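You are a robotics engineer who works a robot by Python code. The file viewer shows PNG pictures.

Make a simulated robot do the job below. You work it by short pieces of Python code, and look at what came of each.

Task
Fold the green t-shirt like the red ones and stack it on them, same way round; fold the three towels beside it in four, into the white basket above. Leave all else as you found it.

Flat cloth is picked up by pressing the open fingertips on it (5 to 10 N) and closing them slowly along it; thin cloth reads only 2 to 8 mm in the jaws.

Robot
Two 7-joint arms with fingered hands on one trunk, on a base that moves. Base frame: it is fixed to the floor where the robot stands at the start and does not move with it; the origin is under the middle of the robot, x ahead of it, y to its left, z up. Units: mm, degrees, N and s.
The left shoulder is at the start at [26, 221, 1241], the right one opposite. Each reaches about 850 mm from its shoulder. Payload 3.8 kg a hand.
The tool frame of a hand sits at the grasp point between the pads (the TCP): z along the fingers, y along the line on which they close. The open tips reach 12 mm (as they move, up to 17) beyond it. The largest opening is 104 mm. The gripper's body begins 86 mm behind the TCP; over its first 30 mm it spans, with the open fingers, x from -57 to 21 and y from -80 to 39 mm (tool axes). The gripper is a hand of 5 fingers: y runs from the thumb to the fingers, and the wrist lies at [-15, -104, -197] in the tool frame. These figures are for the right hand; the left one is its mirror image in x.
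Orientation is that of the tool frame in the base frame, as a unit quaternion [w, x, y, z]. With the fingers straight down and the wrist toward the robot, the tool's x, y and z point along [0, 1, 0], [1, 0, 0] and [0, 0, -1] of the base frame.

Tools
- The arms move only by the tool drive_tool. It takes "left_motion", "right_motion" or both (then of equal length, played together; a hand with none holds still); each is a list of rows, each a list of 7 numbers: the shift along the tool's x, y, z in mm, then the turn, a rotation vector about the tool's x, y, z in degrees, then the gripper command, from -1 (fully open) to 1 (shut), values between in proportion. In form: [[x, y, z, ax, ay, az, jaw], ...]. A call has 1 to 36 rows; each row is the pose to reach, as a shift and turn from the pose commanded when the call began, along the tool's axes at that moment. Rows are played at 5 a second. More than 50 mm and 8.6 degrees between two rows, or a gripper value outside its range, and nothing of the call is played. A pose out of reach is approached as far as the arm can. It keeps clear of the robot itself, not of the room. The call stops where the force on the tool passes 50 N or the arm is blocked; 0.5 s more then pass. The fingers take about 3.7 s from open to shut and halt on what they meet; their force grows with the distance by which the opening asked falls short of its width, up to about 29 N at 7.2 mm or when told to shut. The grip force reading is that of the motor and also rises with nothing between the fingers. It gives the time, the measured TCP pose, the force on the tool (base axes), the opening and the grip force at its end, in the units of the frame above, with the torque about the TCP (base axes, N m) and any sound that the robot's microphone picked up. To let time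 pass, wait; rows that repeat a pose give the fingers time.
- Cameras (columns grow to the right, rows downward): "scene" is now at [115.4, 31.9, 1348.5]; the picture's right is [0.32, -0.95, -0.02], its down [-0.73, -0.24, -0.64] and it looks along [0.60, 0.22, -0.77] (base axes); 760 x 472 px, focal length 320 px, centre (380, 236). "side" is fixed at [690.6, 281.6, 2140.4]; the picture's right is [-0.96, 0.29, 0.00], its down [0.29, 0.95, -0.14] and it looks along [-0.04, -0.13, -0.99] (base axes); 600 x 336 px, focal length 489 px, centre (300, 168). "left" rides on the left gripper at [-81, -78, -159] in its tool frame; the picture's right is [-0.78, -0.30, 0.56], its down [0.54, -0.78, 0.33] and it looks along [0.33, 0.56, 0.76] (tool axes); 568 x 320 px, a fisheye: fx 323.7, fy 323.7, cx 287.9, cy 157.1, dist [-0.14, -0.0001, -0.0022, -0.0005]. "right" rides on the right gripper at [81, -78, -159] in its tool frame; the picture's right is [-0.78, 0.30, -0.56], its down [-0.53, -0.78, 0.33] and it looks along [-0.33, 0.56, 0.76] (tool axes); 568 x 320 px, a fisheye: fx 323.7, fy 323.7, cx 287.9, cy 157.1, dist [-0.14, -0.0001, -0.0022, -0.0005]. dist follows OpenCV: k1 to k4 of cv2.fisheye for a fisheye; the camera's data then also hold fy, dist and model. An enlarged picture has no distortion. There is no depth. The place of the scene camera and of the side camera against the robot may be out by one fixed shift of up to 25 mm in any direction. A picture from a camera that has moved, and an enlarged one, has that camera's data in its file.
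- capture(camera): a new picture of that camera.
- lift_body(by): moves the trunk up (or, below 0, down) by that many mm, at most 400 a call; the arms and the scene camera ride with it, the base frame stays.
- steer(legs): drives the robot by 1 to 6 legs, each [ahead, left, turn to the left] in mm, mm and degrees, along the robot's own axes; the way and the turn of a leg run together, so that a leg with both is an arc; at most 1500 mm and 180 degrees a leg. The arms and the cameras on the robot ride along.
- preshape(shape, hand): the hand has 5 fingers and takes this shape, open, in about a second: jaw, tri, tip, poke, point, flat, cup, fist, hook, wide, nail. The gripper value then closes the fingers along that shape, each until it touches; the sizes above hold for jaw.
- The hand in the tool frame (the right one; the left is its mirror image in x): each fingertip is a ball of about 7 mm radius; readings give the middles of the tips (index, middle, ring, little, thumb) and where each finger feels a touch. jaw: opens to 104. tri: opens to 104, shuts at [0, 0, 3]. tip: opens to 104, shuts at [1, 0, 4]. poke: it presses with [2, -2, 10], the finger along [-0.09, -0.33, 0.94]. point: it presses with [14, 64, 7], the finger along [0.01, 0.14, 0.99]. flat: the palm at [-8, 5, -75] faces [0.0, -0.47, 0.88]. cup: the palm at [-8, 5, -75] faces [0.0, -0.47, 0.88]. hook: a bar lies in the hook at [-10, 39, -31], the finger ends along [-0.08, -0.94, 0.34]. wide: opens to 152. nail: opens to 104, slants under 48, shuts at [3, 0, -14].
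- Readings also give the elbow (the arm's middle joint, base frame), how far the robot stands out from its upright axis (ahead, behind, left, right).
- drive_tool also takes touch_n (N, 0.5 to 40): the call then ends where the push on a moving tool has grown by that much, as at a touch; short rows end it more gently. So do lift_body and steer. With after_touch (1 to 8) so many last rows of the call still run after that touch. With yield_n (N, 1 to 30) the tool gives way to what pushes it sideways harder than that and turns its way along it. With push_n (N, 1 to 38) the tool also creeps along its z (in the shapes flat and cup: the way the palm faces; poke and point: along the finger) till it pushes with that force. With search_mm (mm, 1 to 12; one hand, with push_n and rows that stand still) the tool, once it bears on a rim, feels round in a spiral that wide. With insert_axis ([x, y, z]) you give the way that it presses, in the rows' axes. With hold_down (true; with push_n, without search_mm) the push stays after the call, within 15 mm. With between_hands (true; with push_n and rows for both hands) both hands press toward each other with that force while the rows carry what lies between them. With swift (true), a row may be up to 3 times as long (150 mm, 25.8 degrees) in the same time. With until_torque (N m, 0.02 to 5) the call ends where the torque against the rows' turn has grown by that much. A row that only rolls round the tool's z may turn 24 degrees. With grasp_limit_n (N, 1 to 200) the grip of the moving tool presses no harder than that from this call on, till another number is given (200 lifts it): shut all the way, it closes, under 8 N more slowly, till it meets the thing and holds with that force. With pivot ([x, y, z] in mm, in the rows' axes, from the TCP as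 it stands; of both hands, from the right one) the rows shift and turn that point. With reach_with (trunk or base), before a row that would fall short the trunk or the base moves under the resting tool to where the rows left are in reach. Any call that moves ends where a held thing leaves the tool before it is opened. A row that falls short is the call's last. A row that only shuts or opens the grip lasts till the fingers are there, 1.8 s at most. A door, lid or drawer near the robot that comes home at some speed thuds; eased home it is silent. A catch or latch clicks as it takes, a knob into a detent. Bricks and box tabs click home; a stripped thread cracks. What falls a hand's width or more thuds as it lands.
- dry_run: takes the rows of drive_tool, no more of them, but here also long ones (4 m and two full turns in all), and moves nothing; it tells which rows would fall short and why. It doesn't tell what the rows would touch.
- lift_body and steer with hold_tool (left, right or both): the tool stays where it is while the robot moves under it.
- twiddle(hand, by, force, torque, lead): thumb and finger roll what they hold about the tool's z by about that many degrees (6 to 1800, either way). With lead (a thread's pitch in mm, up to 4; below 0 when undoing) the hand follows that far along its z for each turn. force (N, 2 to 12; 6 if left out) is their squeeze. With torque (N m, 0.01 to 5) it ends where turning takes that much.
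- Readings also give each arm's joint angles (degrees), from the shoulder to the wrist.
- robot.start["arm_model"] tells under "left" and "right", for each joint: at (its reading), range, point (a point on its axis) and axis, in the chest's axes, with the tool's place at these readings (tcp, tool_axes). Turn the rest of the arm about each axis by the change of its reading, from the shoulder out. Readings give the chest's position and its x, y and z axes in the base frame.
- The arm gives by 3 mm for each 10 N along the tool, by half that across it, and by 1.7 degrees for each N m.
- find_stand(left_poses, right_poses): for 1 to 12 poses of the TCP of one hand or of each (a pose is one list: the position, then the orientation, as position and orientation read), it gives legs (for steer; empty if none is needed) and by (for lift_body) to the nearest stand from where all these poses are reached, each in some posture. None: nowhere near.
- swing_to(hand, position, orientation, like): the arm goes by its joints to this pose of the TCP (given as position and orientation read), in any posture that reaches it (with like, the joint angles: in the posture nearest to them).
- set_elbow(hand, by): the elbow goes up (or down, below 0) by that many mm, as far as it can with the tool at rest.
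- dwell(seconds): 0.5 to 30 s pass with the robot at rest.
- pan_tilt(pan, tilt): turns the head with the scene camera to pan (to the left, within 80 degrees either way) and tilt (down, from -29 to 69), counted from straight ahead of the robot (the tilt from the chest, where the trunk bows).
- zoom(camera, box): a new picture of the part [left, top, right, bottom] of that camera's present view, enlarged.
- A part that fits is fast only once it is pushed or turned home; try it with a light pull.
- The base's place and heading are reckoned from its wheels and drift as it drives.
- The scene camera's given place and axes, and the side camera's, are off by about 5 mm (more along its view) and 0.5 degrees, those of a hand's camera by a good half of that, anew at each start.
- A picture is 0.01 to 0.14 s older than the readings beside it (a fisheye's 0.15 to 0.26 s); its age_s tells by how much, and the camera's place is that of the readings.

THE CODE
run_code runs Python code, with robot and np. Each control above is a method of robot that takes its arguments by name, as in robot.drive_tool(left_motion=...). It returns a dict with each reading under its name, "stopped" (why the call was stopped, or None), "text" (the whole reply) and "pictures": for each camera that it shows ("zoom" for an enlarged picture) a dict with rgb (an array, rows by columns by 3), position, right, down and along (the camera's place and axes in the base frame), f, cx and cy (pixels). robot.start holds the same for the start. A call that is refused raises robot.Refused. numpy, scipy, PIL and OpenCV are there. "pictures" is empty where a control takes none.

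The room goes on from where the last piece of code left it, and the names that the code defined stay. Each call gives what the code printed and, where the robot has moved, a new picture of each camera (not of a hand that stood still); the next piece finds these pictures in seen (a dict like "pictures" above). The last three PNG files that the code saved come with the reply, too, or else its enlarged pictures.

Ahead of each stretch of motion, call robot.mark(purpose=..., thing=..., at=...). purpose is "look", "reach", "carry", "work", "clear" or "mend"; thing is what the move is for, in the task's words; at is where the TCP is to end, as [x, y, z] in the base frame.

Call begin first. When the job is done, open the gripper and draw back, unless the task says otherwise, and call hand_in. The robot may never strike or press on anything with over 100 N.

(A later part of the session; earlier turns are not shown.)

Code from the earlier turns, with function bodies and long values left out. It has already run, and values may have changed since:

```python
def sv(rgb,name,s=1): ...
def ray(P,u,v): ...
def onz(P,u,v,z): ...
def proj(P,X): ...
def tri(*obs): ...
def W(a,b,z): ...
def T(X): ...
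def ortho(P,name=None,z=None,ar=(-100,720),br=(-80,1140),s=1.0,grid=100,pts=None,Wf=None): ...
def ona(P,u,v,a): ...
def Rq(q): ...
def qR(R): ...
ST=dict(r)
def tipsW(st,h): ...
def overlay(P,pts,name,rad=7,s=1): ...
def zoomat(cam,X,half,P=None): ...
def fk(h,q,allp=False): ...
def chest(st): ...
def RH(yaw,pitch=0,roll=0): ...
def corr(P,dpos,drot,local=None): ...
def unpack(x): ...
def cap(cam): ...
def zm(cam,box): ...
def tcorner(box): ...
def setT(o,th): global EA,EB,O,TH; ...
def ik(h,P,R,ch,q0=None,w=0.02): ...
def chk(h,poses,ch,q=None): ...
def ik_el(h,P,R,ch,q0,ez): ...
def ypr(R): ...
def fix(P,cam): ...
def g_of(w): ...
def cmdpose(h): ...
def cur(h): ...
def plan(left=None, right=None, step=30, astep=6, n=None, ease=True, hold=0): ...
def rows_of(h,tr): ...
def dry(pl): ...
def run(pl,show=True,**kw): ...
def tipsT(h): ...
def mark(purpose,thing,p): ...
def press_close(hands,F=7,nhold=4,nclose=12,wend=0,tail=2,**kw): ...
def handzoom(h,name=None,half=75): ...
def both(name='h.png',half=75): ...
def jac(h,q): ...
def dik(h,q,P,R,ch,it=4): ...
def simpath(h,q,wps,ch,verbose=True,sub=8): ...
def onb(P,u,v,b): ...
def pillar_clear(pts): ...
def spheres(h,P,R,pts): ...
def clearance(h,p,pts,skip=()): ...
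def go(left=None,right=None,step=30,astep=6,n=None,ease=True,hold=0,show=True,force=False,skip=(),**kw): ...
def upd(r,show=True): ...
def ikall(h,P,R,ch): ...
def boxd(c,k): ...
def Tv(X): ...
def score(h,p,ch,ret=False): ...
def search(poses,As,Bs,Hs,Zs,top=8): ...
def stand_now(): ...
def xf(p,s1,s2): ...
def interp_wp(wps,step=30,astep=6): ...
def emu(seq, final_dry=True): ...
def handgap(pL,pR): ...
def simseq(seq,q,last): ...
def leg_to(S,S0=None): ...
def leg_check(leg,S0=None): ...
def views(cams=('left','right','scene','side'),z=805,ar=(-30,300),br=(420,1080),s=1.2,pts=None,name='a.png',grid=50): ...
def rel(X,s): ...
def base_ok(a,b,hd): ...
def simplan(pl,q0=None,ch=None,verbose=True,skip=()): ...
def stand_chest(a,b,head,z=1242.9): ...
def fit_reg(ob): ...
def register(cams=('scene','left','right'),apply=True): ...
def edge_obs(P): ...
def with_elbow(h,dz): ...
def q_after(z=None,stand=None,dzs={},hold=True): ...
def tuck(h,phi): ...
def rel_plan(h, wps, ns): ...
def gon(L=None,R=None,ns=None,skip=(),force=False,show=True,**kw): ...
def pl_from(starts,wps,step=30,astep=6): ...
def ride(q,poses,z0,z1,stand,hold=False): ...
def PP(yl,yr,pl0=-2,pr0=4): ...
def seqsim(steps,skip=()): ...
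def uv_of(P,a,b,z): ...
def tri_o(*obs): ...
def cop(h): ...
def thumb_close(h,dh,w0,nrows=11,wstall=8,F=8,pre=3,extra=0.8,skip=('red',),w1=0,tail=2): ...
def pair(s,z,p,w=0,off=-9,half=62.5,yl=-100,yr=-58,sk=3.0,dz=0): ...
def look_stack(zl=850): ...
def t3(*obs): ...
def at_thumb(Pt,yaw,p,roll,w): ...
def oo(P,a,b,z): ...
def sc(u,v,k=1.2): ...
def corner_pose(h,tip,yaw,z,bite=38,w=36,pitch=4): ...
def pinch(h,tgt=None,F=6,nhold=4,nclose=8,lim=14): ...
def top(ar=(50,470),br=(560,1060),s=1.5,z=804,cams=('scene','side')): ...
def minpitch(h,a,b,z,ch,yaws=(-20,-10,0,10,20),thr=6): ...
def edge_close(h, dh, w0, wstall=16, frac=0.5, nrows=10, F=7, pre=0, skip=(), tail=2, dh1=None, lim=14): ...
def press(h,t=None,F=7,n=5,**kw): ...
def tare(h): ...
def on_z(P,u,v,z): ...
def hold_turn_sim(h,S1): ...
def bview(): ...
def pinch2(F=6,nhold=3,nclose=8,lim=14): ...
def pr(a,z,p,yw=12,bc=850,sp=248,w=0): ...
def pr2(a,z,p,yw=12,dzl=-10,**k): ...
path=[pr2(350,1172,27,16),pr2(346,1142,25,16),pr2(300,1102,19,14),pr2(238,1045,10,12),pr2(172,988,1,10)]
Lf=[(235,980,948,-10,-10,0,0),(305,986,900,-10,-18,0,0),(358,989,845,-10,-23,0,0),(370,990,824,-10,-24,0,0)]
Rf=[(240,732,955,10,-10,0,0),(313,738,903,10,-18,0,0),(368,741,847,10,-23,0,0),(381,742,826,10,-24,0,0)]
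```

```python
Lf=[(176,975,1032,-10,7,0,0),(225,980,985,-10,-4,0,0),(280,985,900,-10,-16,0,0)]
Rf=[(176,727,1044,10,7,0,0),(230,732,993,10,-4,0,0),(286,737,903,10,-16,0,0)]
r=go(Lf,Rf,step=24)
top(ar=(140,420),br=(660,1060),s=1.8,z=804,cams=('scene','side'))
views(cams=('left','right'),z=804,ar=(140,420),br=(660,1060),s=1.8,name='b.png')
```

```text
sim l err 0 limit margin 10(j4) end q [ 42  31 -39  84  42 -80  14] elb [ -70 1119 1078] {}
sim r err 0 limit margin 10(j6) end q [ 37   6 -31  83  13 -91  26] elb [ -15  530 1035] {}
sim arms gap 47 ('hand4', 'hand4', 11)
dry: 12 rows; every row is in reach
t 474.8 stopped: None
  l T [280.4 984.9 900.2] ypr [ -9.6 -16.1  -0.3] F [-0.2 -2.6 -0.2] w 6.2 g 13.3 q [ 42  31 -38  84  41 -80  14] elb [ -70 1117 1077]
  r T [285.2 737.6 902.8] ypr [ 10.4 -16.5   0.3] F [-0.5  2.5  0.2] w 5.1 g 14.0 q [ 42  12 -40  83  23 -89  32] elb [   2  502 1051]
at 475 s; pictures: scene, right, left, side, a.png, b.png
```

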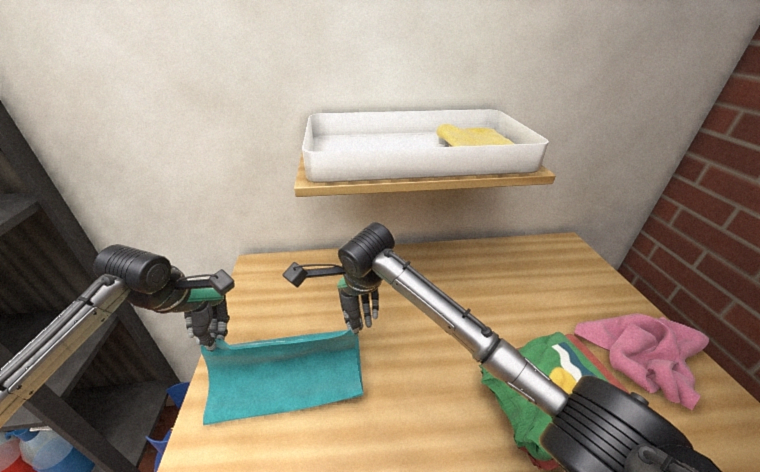

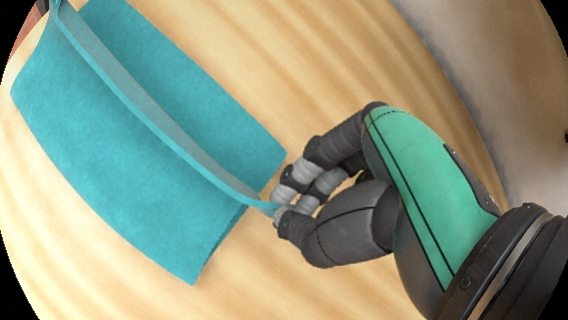

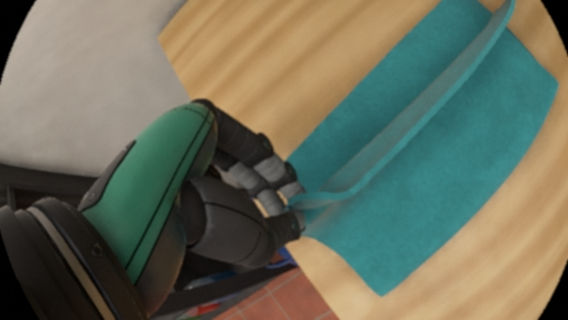

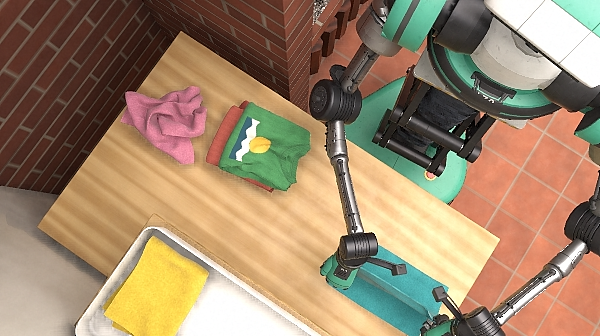

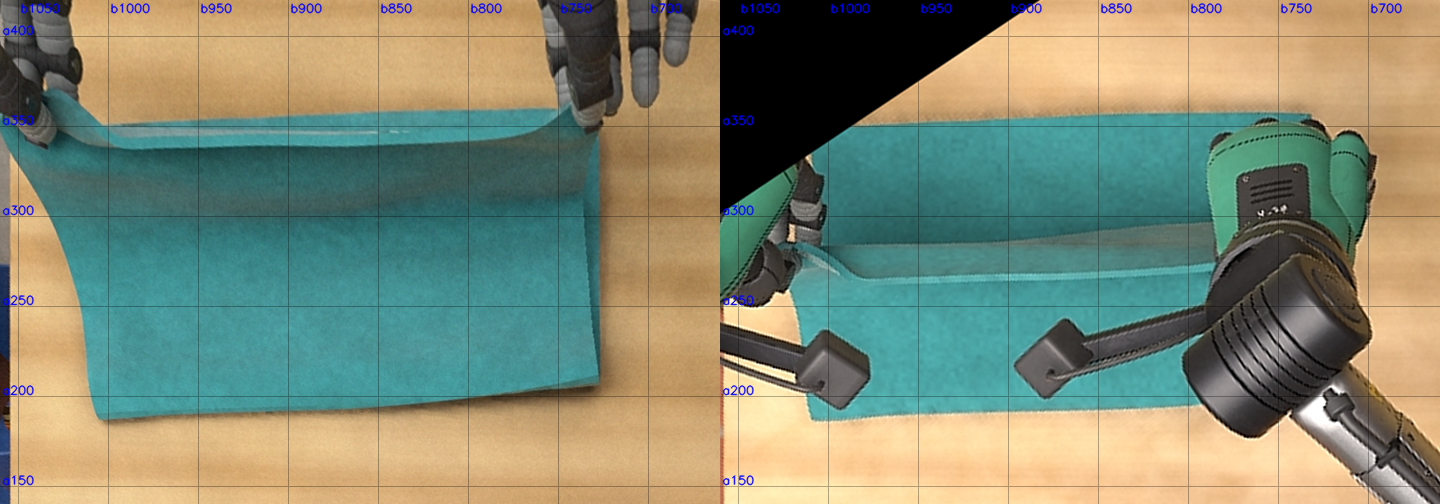

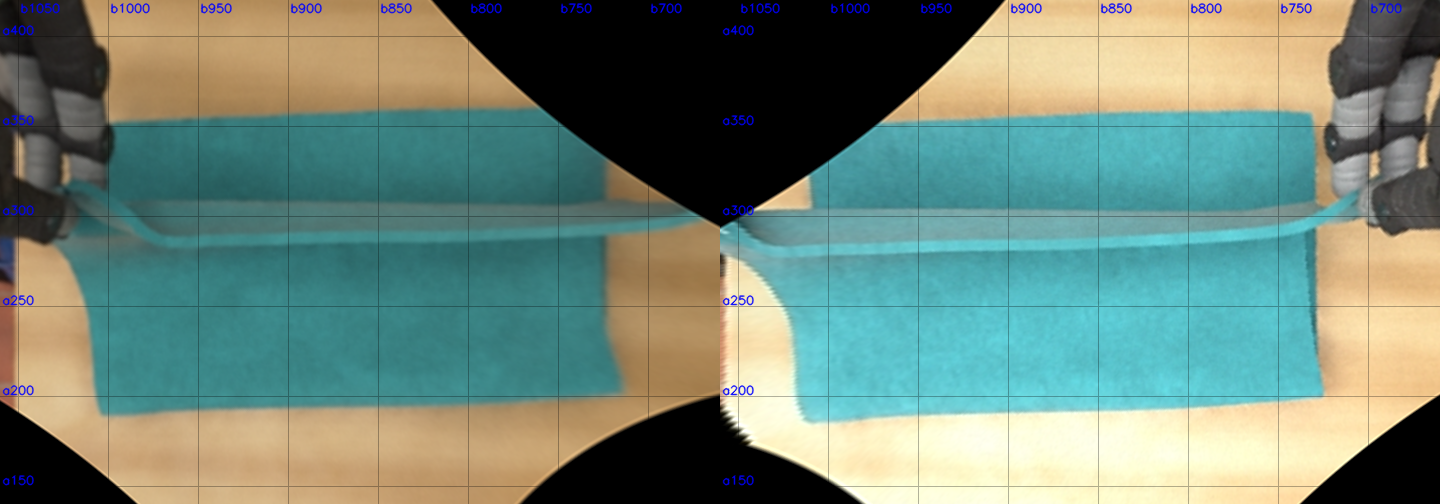

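```python
mark('mend','teal towel',(290,738,880))
Lf=[(220,986,943,-10,-8,0,0),(145,987,953,-10,-3,0,0),(215,987,932,-10,-10,0,0),(282,987,885,-10,-18,0,0)]
Rf=[(228,740,950,10,-8,0,0),(152,741,962,10,-3,0,0),(224,741,938,10,-10,0,0),(290,741,888,10,-18,0,0)]
r=gon(Lf,Rf,[3,4,4,4])
top(ar=(140,420),br=(660,1060),s=1.8,z=804,cams=('scene','side'))
views(cams=('left','right'),z=804,ar=(140,420),br=(660,1060),s=1.8,name='b.png')
```

```text
sim l err 0 limit margin 14(j4) end q [ 43  30 -39  80  41 -80  12] elb [ -65 1112 1078] {}
sim r err 0 limit margin 14(j6) end q [ 43  10 -41  78  23 -88  32] elb [   5  511 1054] {'pillar': (51, 'upper')}
sim arms gap 43 ('hand4', 'hand4', 14)
dry: 15 rows; every row is in reach
t 478.3 stopped: None
  l T [282.6 986.6 885.1] ypr [-10.5 -18.    0.2] F [-0.5 -2.3 -0.3] w 6.2 g 14.1 q [ 43  29 -39  80  41 -80  11] elb [ -65 1110 1077]
  r T [291.  741.4 887.3] ypr [  9.9 -17.9  -0.1] F [-0.1  1.6  0.1] w 4.9 g 14.2 q [ 42  10 -40  78  22 -88  32] elb [   5  513 1054]
at 478 s; pictures: scene, right, left, side, a.png, b.png
```

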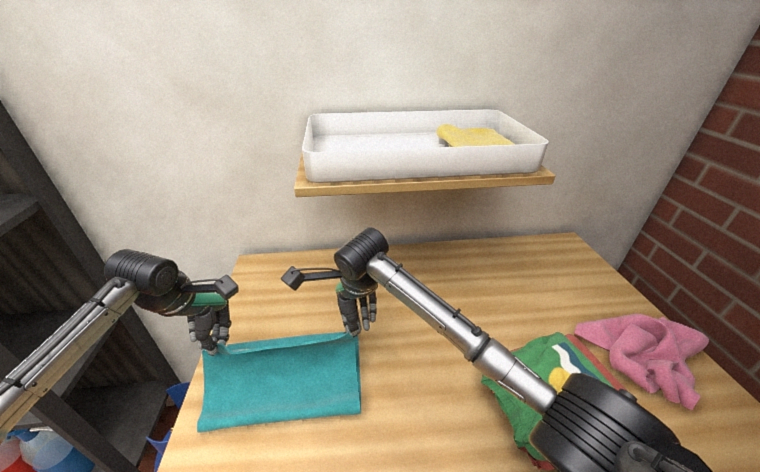

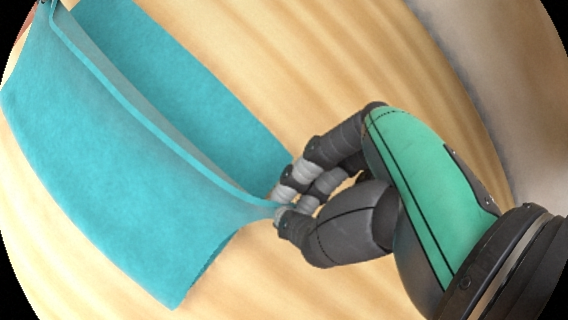

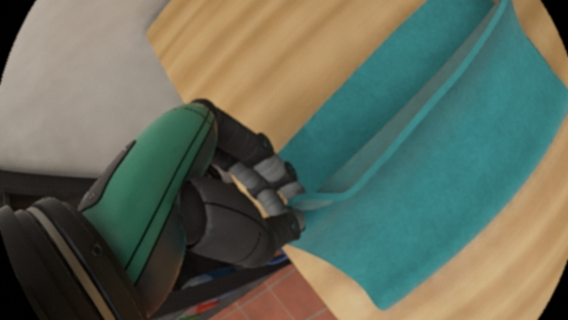

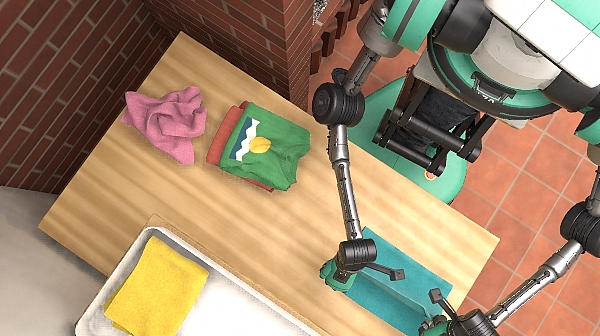

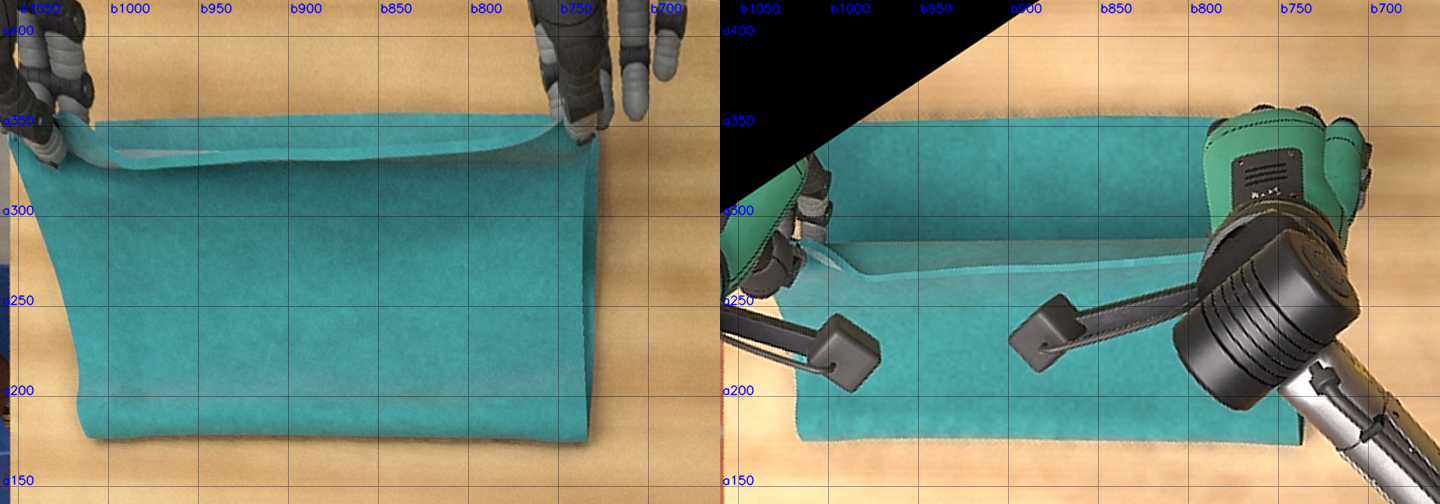

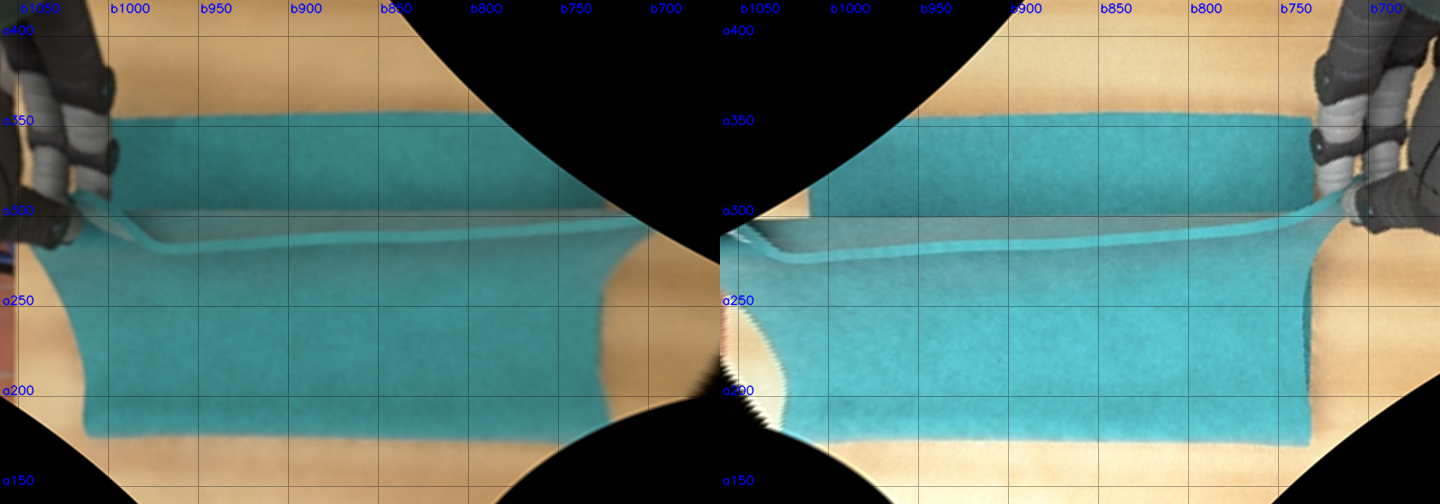

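```python
mark('work','teal towel',(343,740,826))
r=gon([(322,988,845,-10,-24,0,0),(337,988,824,-10,-26,0,0)],[(329,741,847,10,-24,0,0),(343,741,826,10,-26,0,0)],[3,3],show=False)
mark('clear','teal towel',(355,735,885))
r=gon([(337,989,827,-10,-26,0,24),(356,990,832,-10,-24,0,26),(352,988,885,-16,-10,0,32)],[(343,740,829,10,-26,0,24),(362,739,834,10,-24,0,26),(355,735,885,12,-8,0,32)],[4,2,3])
top(ar=(140,420),br=(660,1060),s=1.8,z=808,cams=('scene','side'))
```

```text
sim l err 0 limit margin 29(j4) end q [ 60  10 -42  31  41 -70  -4] elb [  12 1020 1124] {'table': (26, 'hand0')}
sim r err 0 limit margin 19(j2) end q [ 58  -4 -39  31  27 -72  19] elb [  47  587 1118] {'shelf': (53, 'hand5'), 'table': (28, 'hand0')}
sim arms gap 34 ('hand4', 'hand4', 5)
dry: 6 rows; every row is in reach
sim l err 0 limit margin 14(j4) end q [ 50  23 -38  63  43 -68  -2] elb [ -33 1083 1091] {'table': (27, 'hand0')}
sim r err 0 limit margin 16(j2) end q [ 46  10 -40  69  20 -73  27] elb [  16  515 1066] {'shelf': (39, 'hand5'), 'basket': (60, 'hand5'), 'table': (30, 'hand0')}
sim arms gap 35 ('hand4', 'hand4', 0)
dry: 9 rows; every row is in reach
t 483.5 stopped: None
  l T [352.4 987.7 885.4] ypr [-15.8 -10.2  -0.1] F [-0.3 -0.2  0.1] w 30.2 g 0.2 q [ 50  24 -40  63  44 -68  -1] elb [ -32 1086 1095]
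  r T [354.7 734.4 883.9] ypr [11.9 -8.  -0.1] F [ 0.2 -0.4 -0.1] w 30.5 g 0.0 q [ 50  15 -51  70  28 -71  33] elb [  29  495 1084]
at 483 s; pictures: scene, right, left, side, a.png
```

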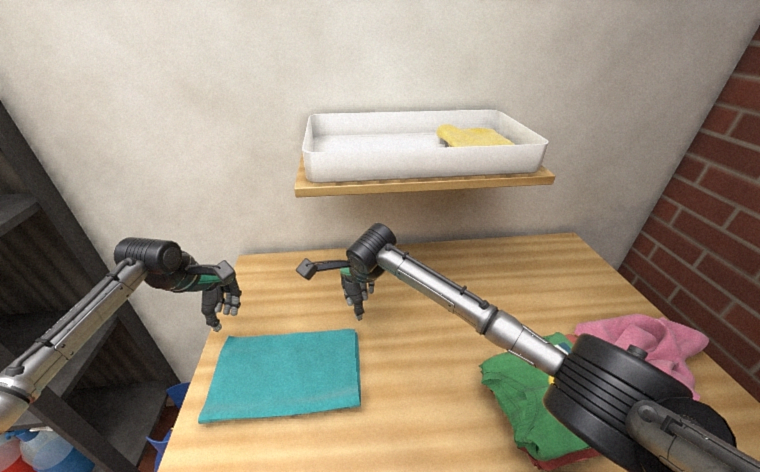

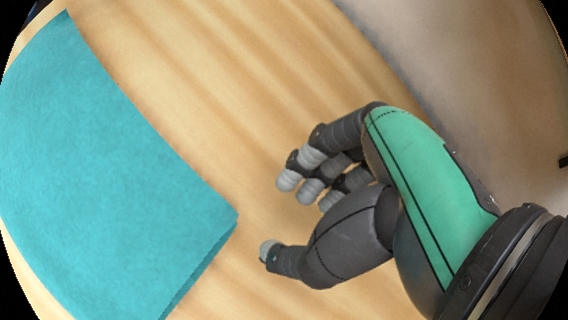

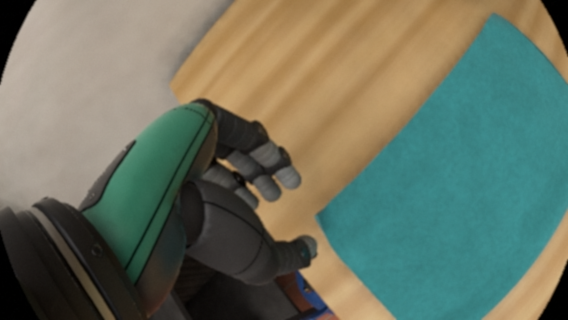

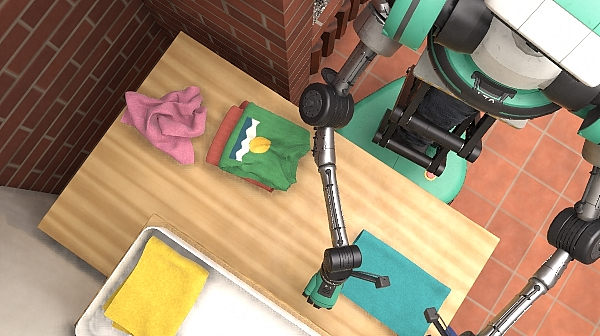

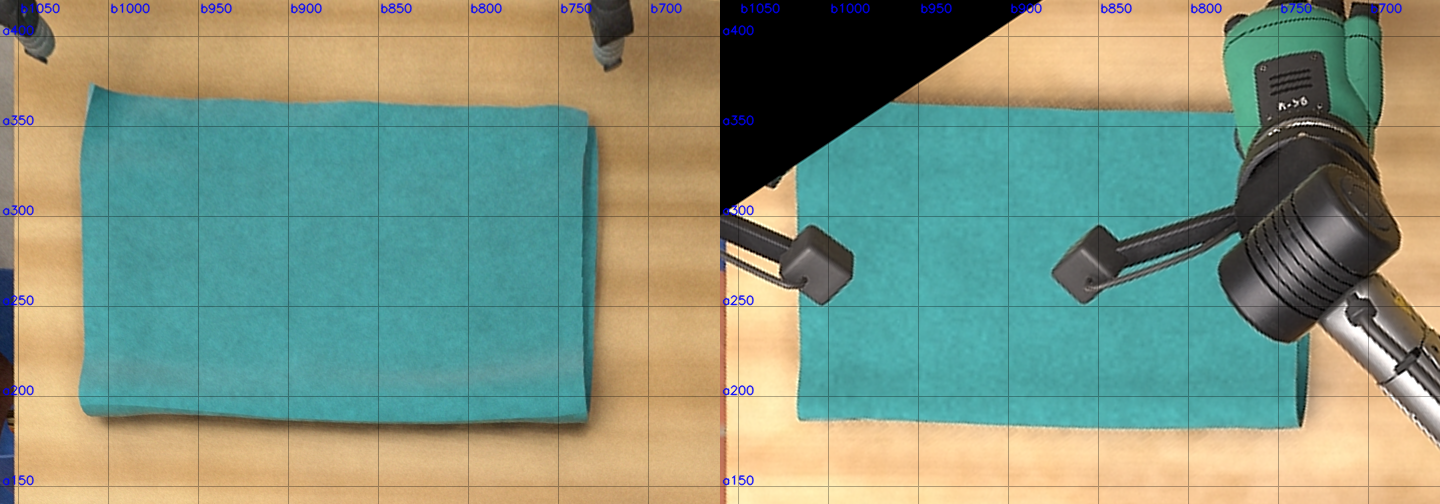

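```python
La=[(335,880,915,-45,-8,0,36),(285,770,885,-76,-8,0,38),(272,741,830,-86,-7,0,38)]
Ra=[(360,680,895,12,0,0,32),(365,625,900,14,6,0,32),(365,590,900,16,8,0,32)]
seqsim([('move',La,Ra),('move',[(272,741,814,-86,-7,0,38),(272,752,814,-86,-10,0,0)],None),
 ('move',[(272,790,872,-86,-5,0,0),(272,850,902,-85,5,0,0),(272,905,897,-84,17,0,0),(272,950,866,-84,28,0,0),(272,975,832,-84,36,0,0),(270,1020,834,-84,36,0,22),(266,1050,862,-80,32,0,24)],None)])
```

```text
-- move 
sim l err 0 limit margin 23(j2) end q [ 52   0 -52  48  64 -69 -62] elb [  -9  968 1089] {'table': (47, 'hand0')}
sim r err 0 limit margin 37(j2) end q [ 37  41 -43  89  34 -51  26] elb [ -37  367 1084] {'pillar': (-23, 'upper')}
sim arms gap 60 ('hand1', 'hand4', 10)
   NOT OK
-- move 
sim l err 0 limit margin 22(j2) end q [ 53   0 -53  44  62 -69 -63] elb [  -8  964 1091] {'table': (29, 'hand0')}
sim r err 0 limit margin 54(j4) end q [ 37  41 -43  89  34 -51  26] elb [ -37  367 1084] {'pillar': (-23, 'upper')}
   NOT OK
-- move 
sim l err 18 limit margin 10(j4) end q [  57   24  -28   12  105  -93 -117] elb [ -20 1097 1126] {'table': (29, 'hand0')}
sim r err 0 limit margin 54(j4) end q [ 37  41 -43  89  34 -51  26] elb [ -37  367 1084] {'pillar': (-23, 'upper')}
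   NOT OK
at 483 s; pictures: none, as the robot has not moved
```

```python
Ra=[(362,685,895,8,-4,0,32),(368,630,895,4,0,0,32),(370,595,895,2,2,0,32)]
seqsim([('elbow','right',-45),('move',La,Ra),('move',[(272,741,814,-86,-7,0,38),(272,752,814,-86,-10,0,0)],None),
 ('move',[(272,790,872,-86,-5,0,0),(272,850,902,-85,5,0,0),(272,905,897,-84,17,0,0),(272,950,866,-83,27,0,0),(272,975,832,-82,34,0,0)],None),
 ('move',[(268,1015,836,-78,33,0,22),(255,1030,875,-65,24,0,26)],None)])
```

```text
-- elbow right
   right 0 [ 37.  -8. -12.  68.  -4. -75.   8.] [ -22.6  593.5 1042.6]
-- move 
sim l err 0 limit margin 23(j2) end q [ 52   0 -52  48  64 -69 -62] elb [  -9  968 1089] {'table': (47, 'hand0')}
sim r err 0 limit margin 14(j2) end q [ 26   2  -3  85  -1 -70   6] elb [ -57  532 1009] {}
sim arms gap 35 ('hand1', 'hand4', 10)
-- move 
sim l err 0 limit margin 22(j2) end q [ 53   0 -53  44  62 -69 -63] elb [  -8  964 1091] {'table': (29, 'hand0')}
sim r err 0 limit margin 25(j2) end q [ 26   2  -3  85  -1 -70   6] elb [ -57  532 1009] {}
-- move 
sim l err 6 limit margin 17(j4) end q [  50   19  -23   19  101  -88 -115] elb [ -27 1070 1096] {'table': (29, 'hand0')}
sim r err 0 limit margin 25(j2) end q [ 26   2  -3  85  -1 -70   6] elb [ -57  532 1009] {}
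-- move 
sim l err 6 limit margin 17(j4) end q [ 29  36 -19  65 101 -71 -84] elb [-128 1144 1060] {'table': (39, 'hand3')}
sim r err 0 limit margin 25(j2) end q [ 26   2  -3  85  -1 -70   6] elb [ -57  532 1009] {}
at 483 s; pictures: none, as the robot has not moved
```

```python
mark('clear','teal towel',(370,585,895))
r=upd(robot.set_elbow(hand='right',by=-40),False); print(T(ST['right_elbow']))
mark('reach','teal towel',(272,741,814))
La=[(335,880,915,-45,-8,0,36),(288,780,905,-74,-8,0,38),(272,742,880,-86,-7,0,38)]
Ra=[(362,680,905,8,-2,0,32),(368,620,928,4,2,0,32),(370,580,938,2,5,0,32)]
r=go(La,Ra,show=False,astep=7)
r=upd(robot.lift_body(by=-45))
print(tipsT('left'))
i1=ortho(handzoom('left',half=90),None,z=806,ar=(200,350),br=(680,830),s=4,grid=25)
P=cap('right'); u,v=proj(P,W(272,735,810)); print(u,v)
sv(i1,'a.png'); sv(zm('right',[max(0,u-70),min(v-70,180),max(0,u-70)+140,min(v+70,320)])['rgb'],'g.png')
```

```text
[  -0.3  543.3 1048.9]
sim l err 0 limit margin 27(j2) end q [ 53   5 -51  59  64 -75 -55] elb [  -3  989 1092] {'shelf': (67, 'hand5')}
sim r err 0 limit margin 26(j2) end q [ 29  20 -17  92  12 -73  20] elb [ -44  450 1026] {'pillar': (56, 'upper'), 'shelf': (51, 'hand1')}
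sim arms gap 58 ('hand1', 'hand4', 8)
dry: 12 rows; every row is in reach
t 488.5 stopped: None
  l T [271.5 742.  835.7] ypr [-86.1  -7.4   0.1] F [-0.3 -0.1  0.1] w 36.2 g 0.1 q [ 50   2 -42  63  54 -81 -55] elb [  -8  978 1024]
  r T [370.6 580.4 896. ] ypr [ 2.3  5.2 -0.6] F [ 0.3 -0.5  0. ] w 30.5 g 0.1 q [ 30  22 -18  96  13 -74  22] elb [-38 440 979]
[[267.6 716.7 828.3]
 [284.2 717.8 829. ]
 [301.2 718.4 830.6]
 [316.7 715.1 843.8]
 [269.2 768.2 836.5]]
27.059127510128747 226.84664021588273
at 489 s; pictures: scene, right, left, side, a.png, g.png
```

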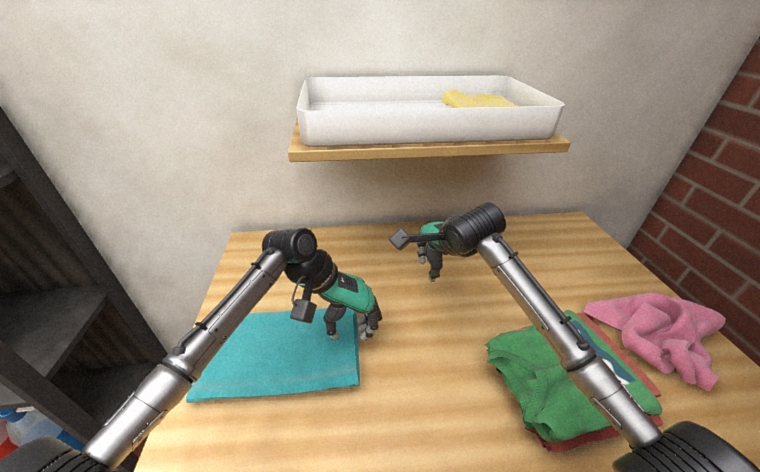

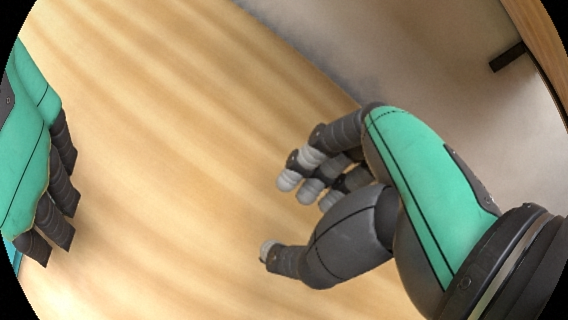

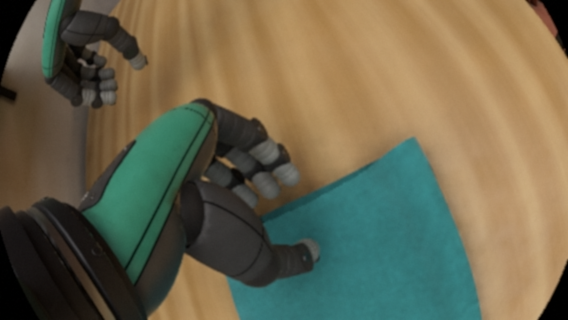

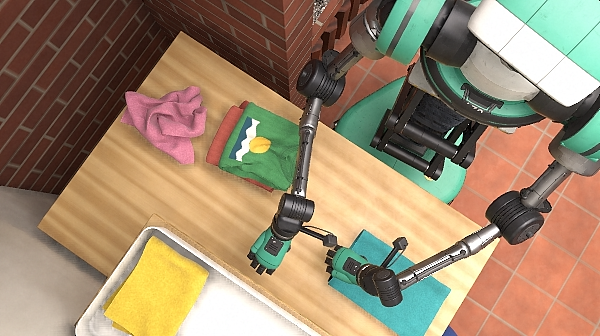

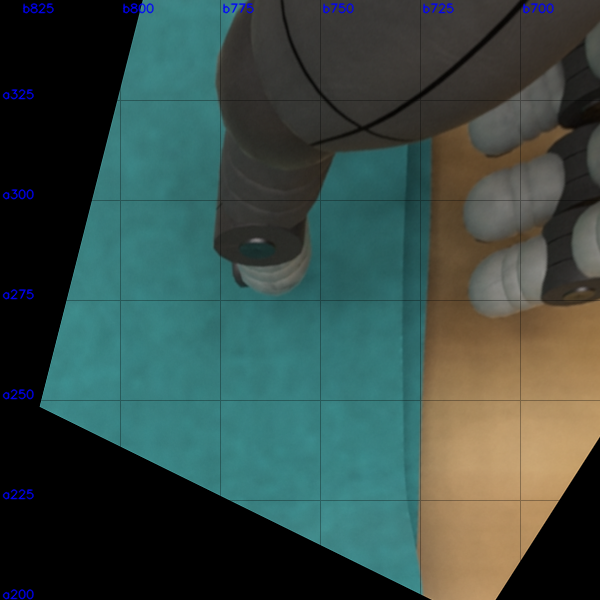

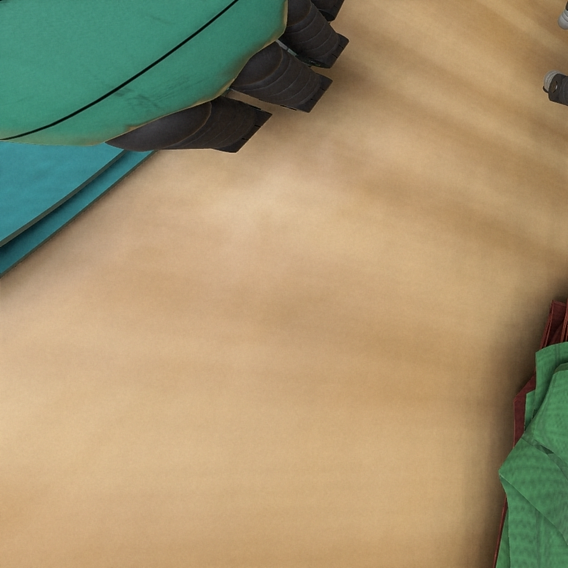

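```python
tare('left')
c=cur('left'); t=np.array([271,736,818,-87,-5,0,38.])
r=run({'left':np.array([c+(t-c)*f for f in (0.5,0.85,1,1,1,1)])},False,push_n=7,hold_down=True)
print(cop('left')); print(tipsT('left'))
mark('work','teal towel',(270,750,814))
r=thumb_close('left',4.0,38,nrows=10,wstall=10,F=8,pre=1,extra=0.8,skip=())
print(cop('left')); print(tipsT('left'))
handzoom('left','h.png',half=75)
```

```text
(array([-1.2, -2.4, -8.1]), np.float64(-2.7), np.float64(5.6))
[[266.3 711.8 808.7]
 [282.5 711.5 808.6]
 [299.5 711.8 810.2]
 [315.  708.8 823.6]
 [269.5 763.9 813.7]]
[[270.5 736.  811.6 -87.2  -4.4  -0.1  38. ]
 [270.  747.3 811.1 -87.2  -7.9  -0.1  15.2]
 [269.9 749.8 810.8 -87.2  -9.6  -0.1   0. ]]
sim l err 0 limit margin 23(j2) end q [ 50   1 -44  59  53 -79 -58] elb [ -10  974 1024] {'table': (26, 'hand0')}
t 493.3 stopped: None
  l T [270.3 747.5 812.7] ypr [-87.4  -9.1   0.1] F [-0.8 -2.8  9. ] w 12.7 g 14.0 q [ 49   2 -43  60  54 -79 -58] elb [  -9  975 1023]
  r T [370.  579.8 895.2] ypr [ 2.3  5.2 -0.6] F [-0.2 -0.4 -0.2] w 30.5 g 0.1 q [ 30  22 -18  95  13 -74  22] elb [-39 441 979]
   ['left_touch: [[-9.7, 10.4, 10.2], -, -, -, -]']
(array([-0.6,  1.3, -9.2]), np.float64(2.9), np.float64(7.0))
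[[265.2 737.6 808.6]
 [282.2 737.1 809.2]
 [297.8 739.9 811.2]
 [313.5 737.7 822.7]
 [268.9 753.2 813.9]]
at 493 s; pictures: scene, left, side, h.png
```

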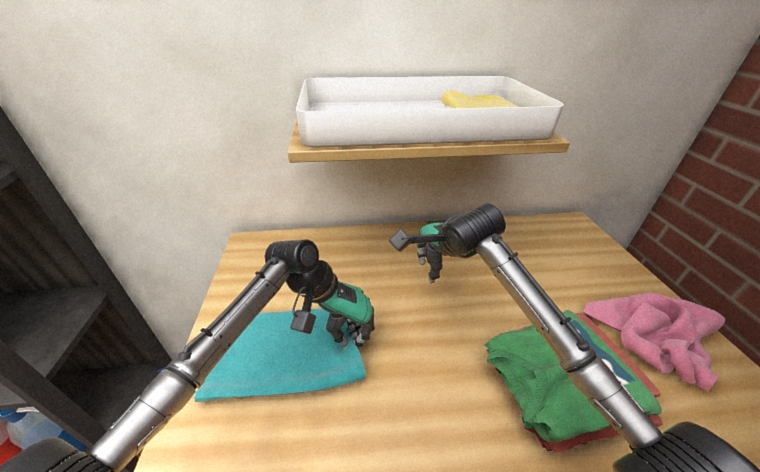

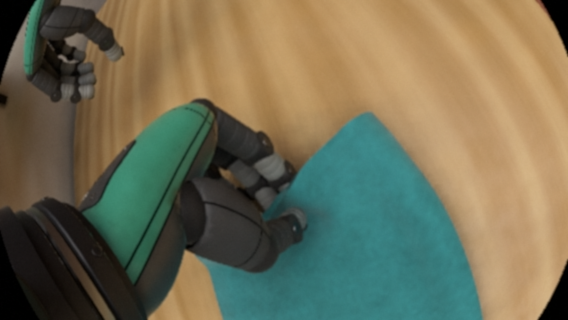

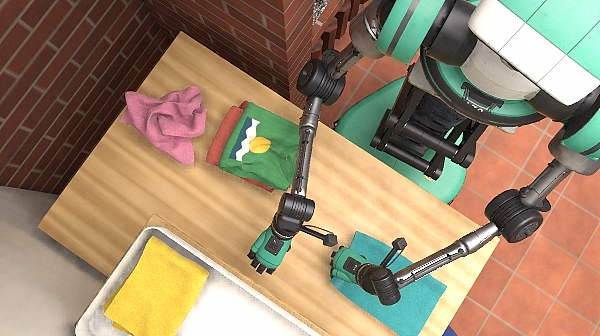

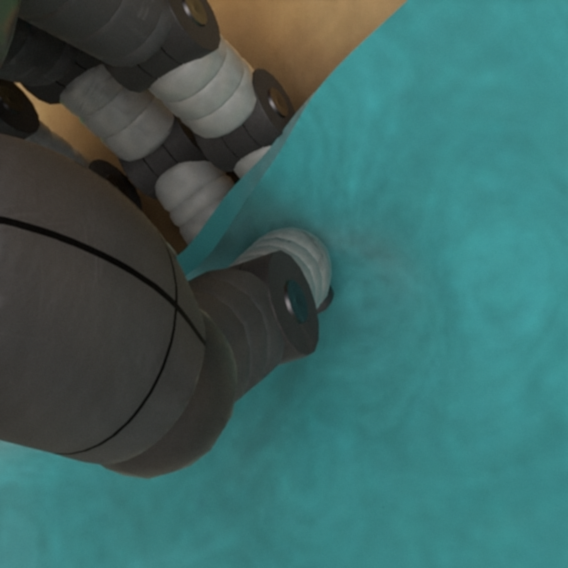

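```python
mark('work','teal towel',(272,968,832))
r=go([(271,753,842,-87,-9,0,0),(271,785,878,-86,-5,0,0)],None,step=20)
P=cap('right'); u,v=proj(P,ST['left_position']); print(u,v)
top(ar=(140,420),br=(660,1060),s=1.8,z=808,cams=('scene','side'))
sv(zm('right',[0,130,130,300])['rgb'],'g.png')
P=cap('scene'); u,v=proj(P,W(272,780,850)); sv(zm('scene',[u-70,v-50,u+70,v+60])['rgb'],'b.png')
```

```text
sim l err 0 limit margin 24(j2) end q [ 49   8 -38  72  59 -87 -55] elb [ -13 1011 1024] {'table': (35, 'hand0')}
sim arms gap 69 ('hand1', 'hand4', 3)
dry: 6 rows; every row is in reach
t 494.9 stopped: None
  l T [271.3 787.1 876.3] ypr [-86.   -5.5  -0.1] F [-0.6 -0.2 -0.2] w 7.3 g 13.7 q [ 49   8 -38  72  58 -87 -55] elb [ -13 1012 1024]
  r T [370.6 580.2 894.7] ypr [ 2.3  5.  -0.7] F [ 0.  -0.1 -0.4] w 30.5 g 0.1 q [ 30  22 -18  95  13 -74  22] elb [-39 440 980]
-18.095409137301033 152.13022596870627
at 496 s; pictures: scene, left, side, a.png, g.png, b.png
```

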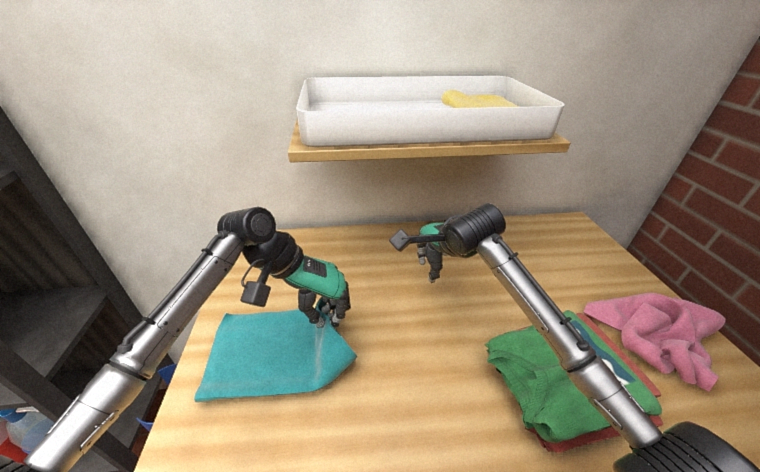

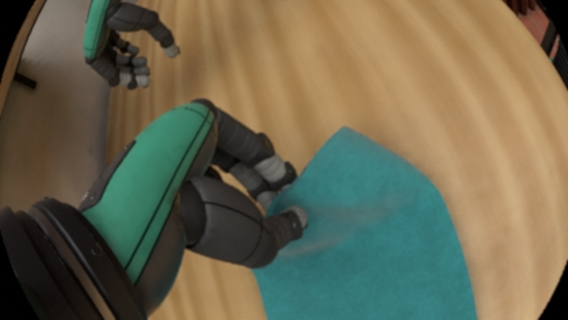

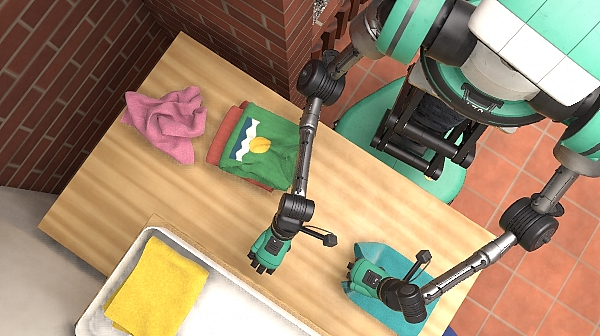

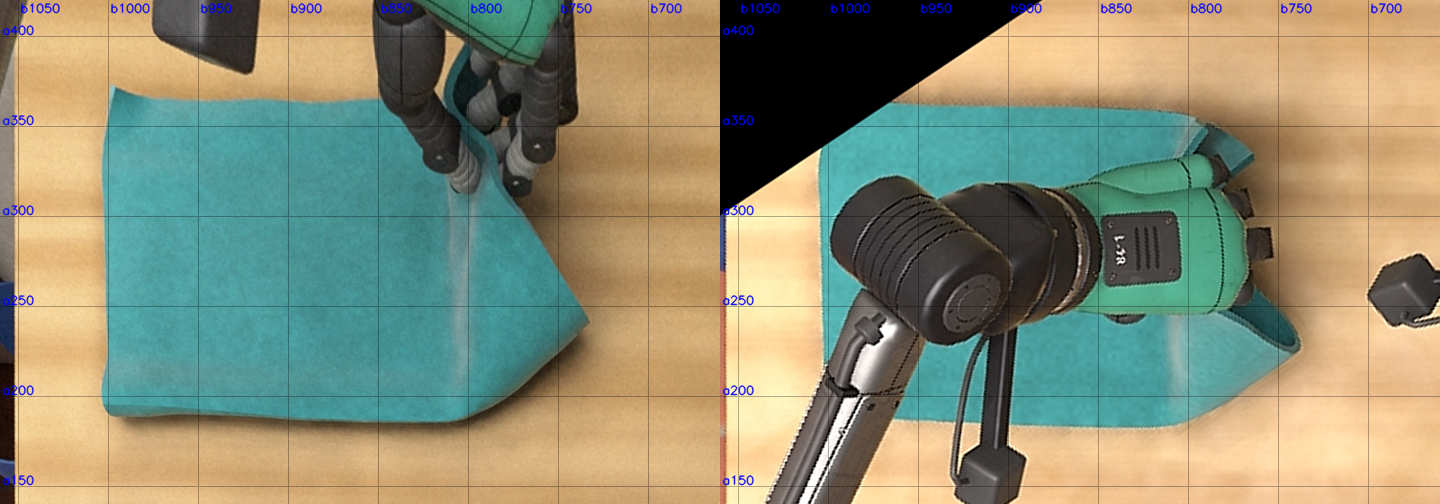

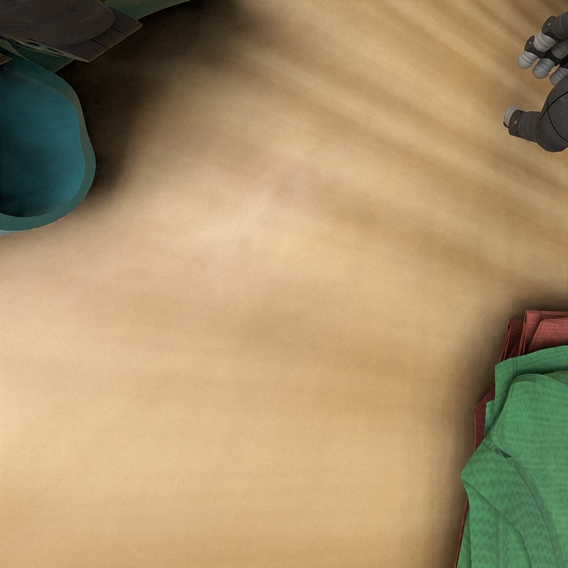

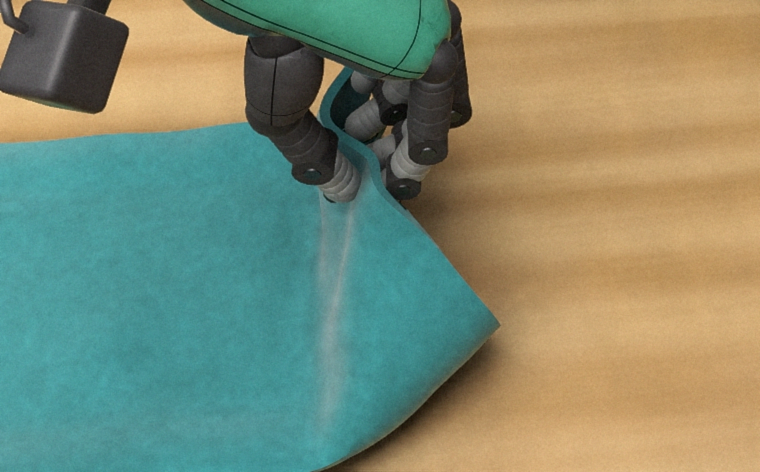

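```python
r=go([(272,842,903,-86,4,0,0),(273,897,898,-85,16,0,0),(274,940,868,-85,27,0,0),(274,963,836,-85,35,0,0)],None,step=26)
top(ar=(140,420),br=(780,1060),s=2.0,z=812,cams=('scene','side'))
P=cap('scene'); u,v=proj(P,W(272,940,830)); sv(zm('scene',[u-80,v-60,u+80,v+60])['rgb'],'b.png')
handzoom('left','h.png',half=90)
```

```text
sim l err 0 limit margin 20(j6) end q [  46   19  -11   38   92  -95 -103] elb [ -33 1075 1026] {'table': (41, 'hand3')}
dry: 10 rows; every row is in reach
t 498.1 stopped: None
  l T [272.2 963.  835.3] ypr [-84.8  35.   -0.3] F [-0.4 -0.2  0.1] w 7.3 g 13.9 q [  46   20  -12   38   94  -94 -102] elb [ -36 1078 1025]
  r T [370.6 580.1 894.7] ypr [ 2.3  5.  -0.7] F [-0.3 -0.2 -0.1] w 30.5 g 0.2 q [ 30  22 -18  95  13 -74  22] elb [-39 440 980]
at 498 s; pictures: scene, left, side, a.png, b.png, h.png
```

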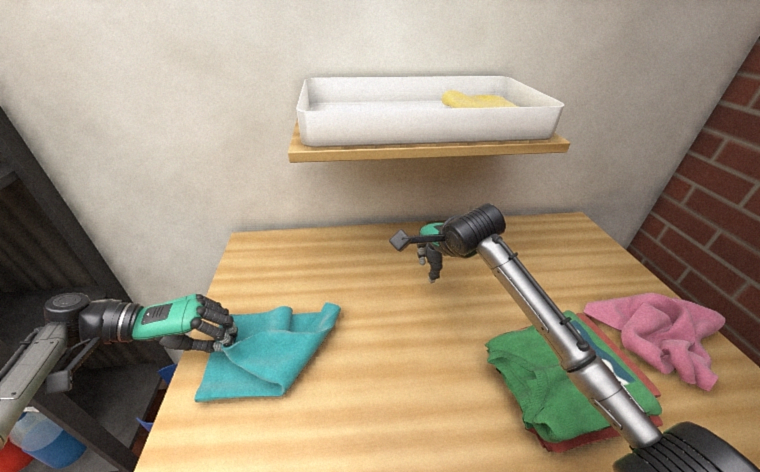

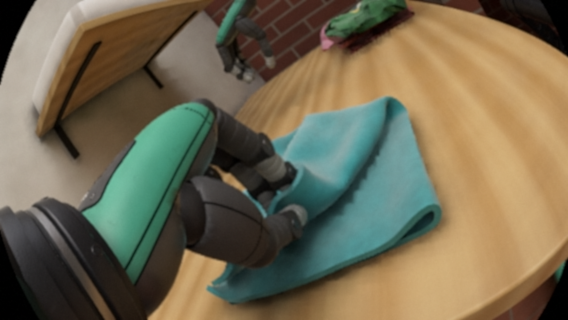

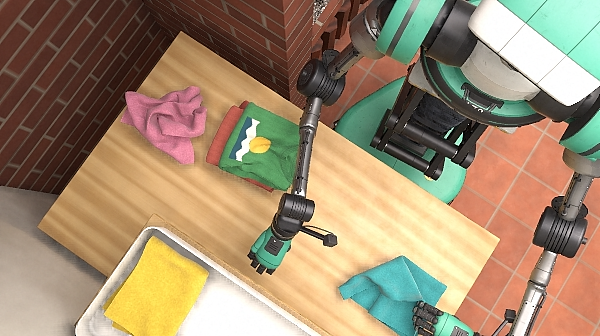

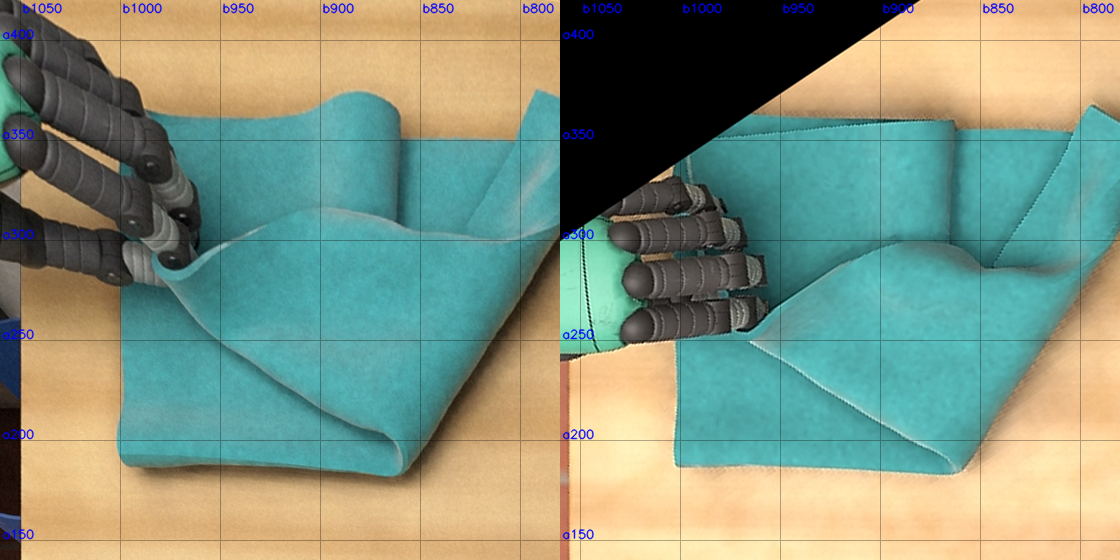

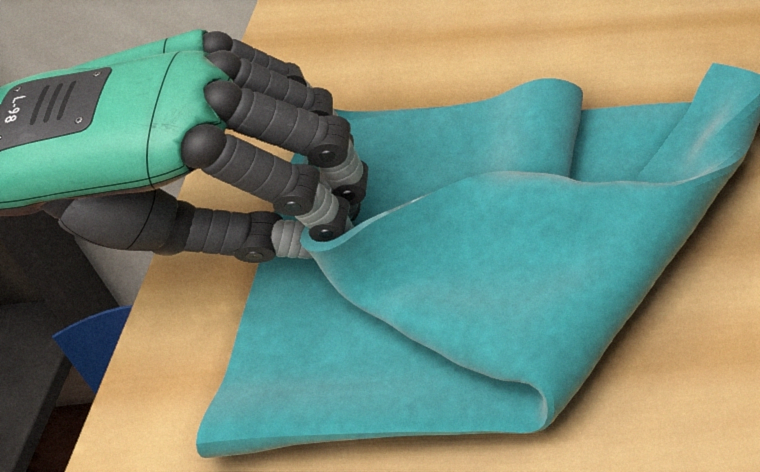

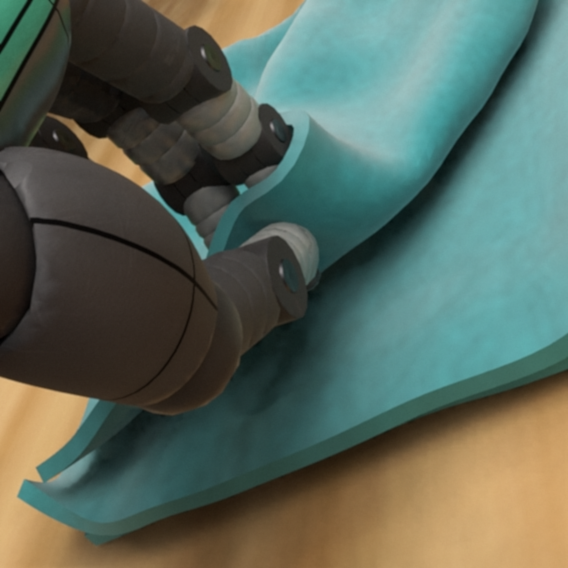

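```python
top(ar=(160,410),br=(730,1040),s=2.6,z=815,cams=('scene','side'))
P=cap('scene'); u,v=proj(P,W(300,850,820)); sv(zm('scene',[u-60,v-45,u+60,v+45])['rgb'],'b.png')
sv(zm('side',[325,245,445,336])['rgb'],'c.png')
```

```text
at 498 s; pictures: a.png, b.png, c.png
```

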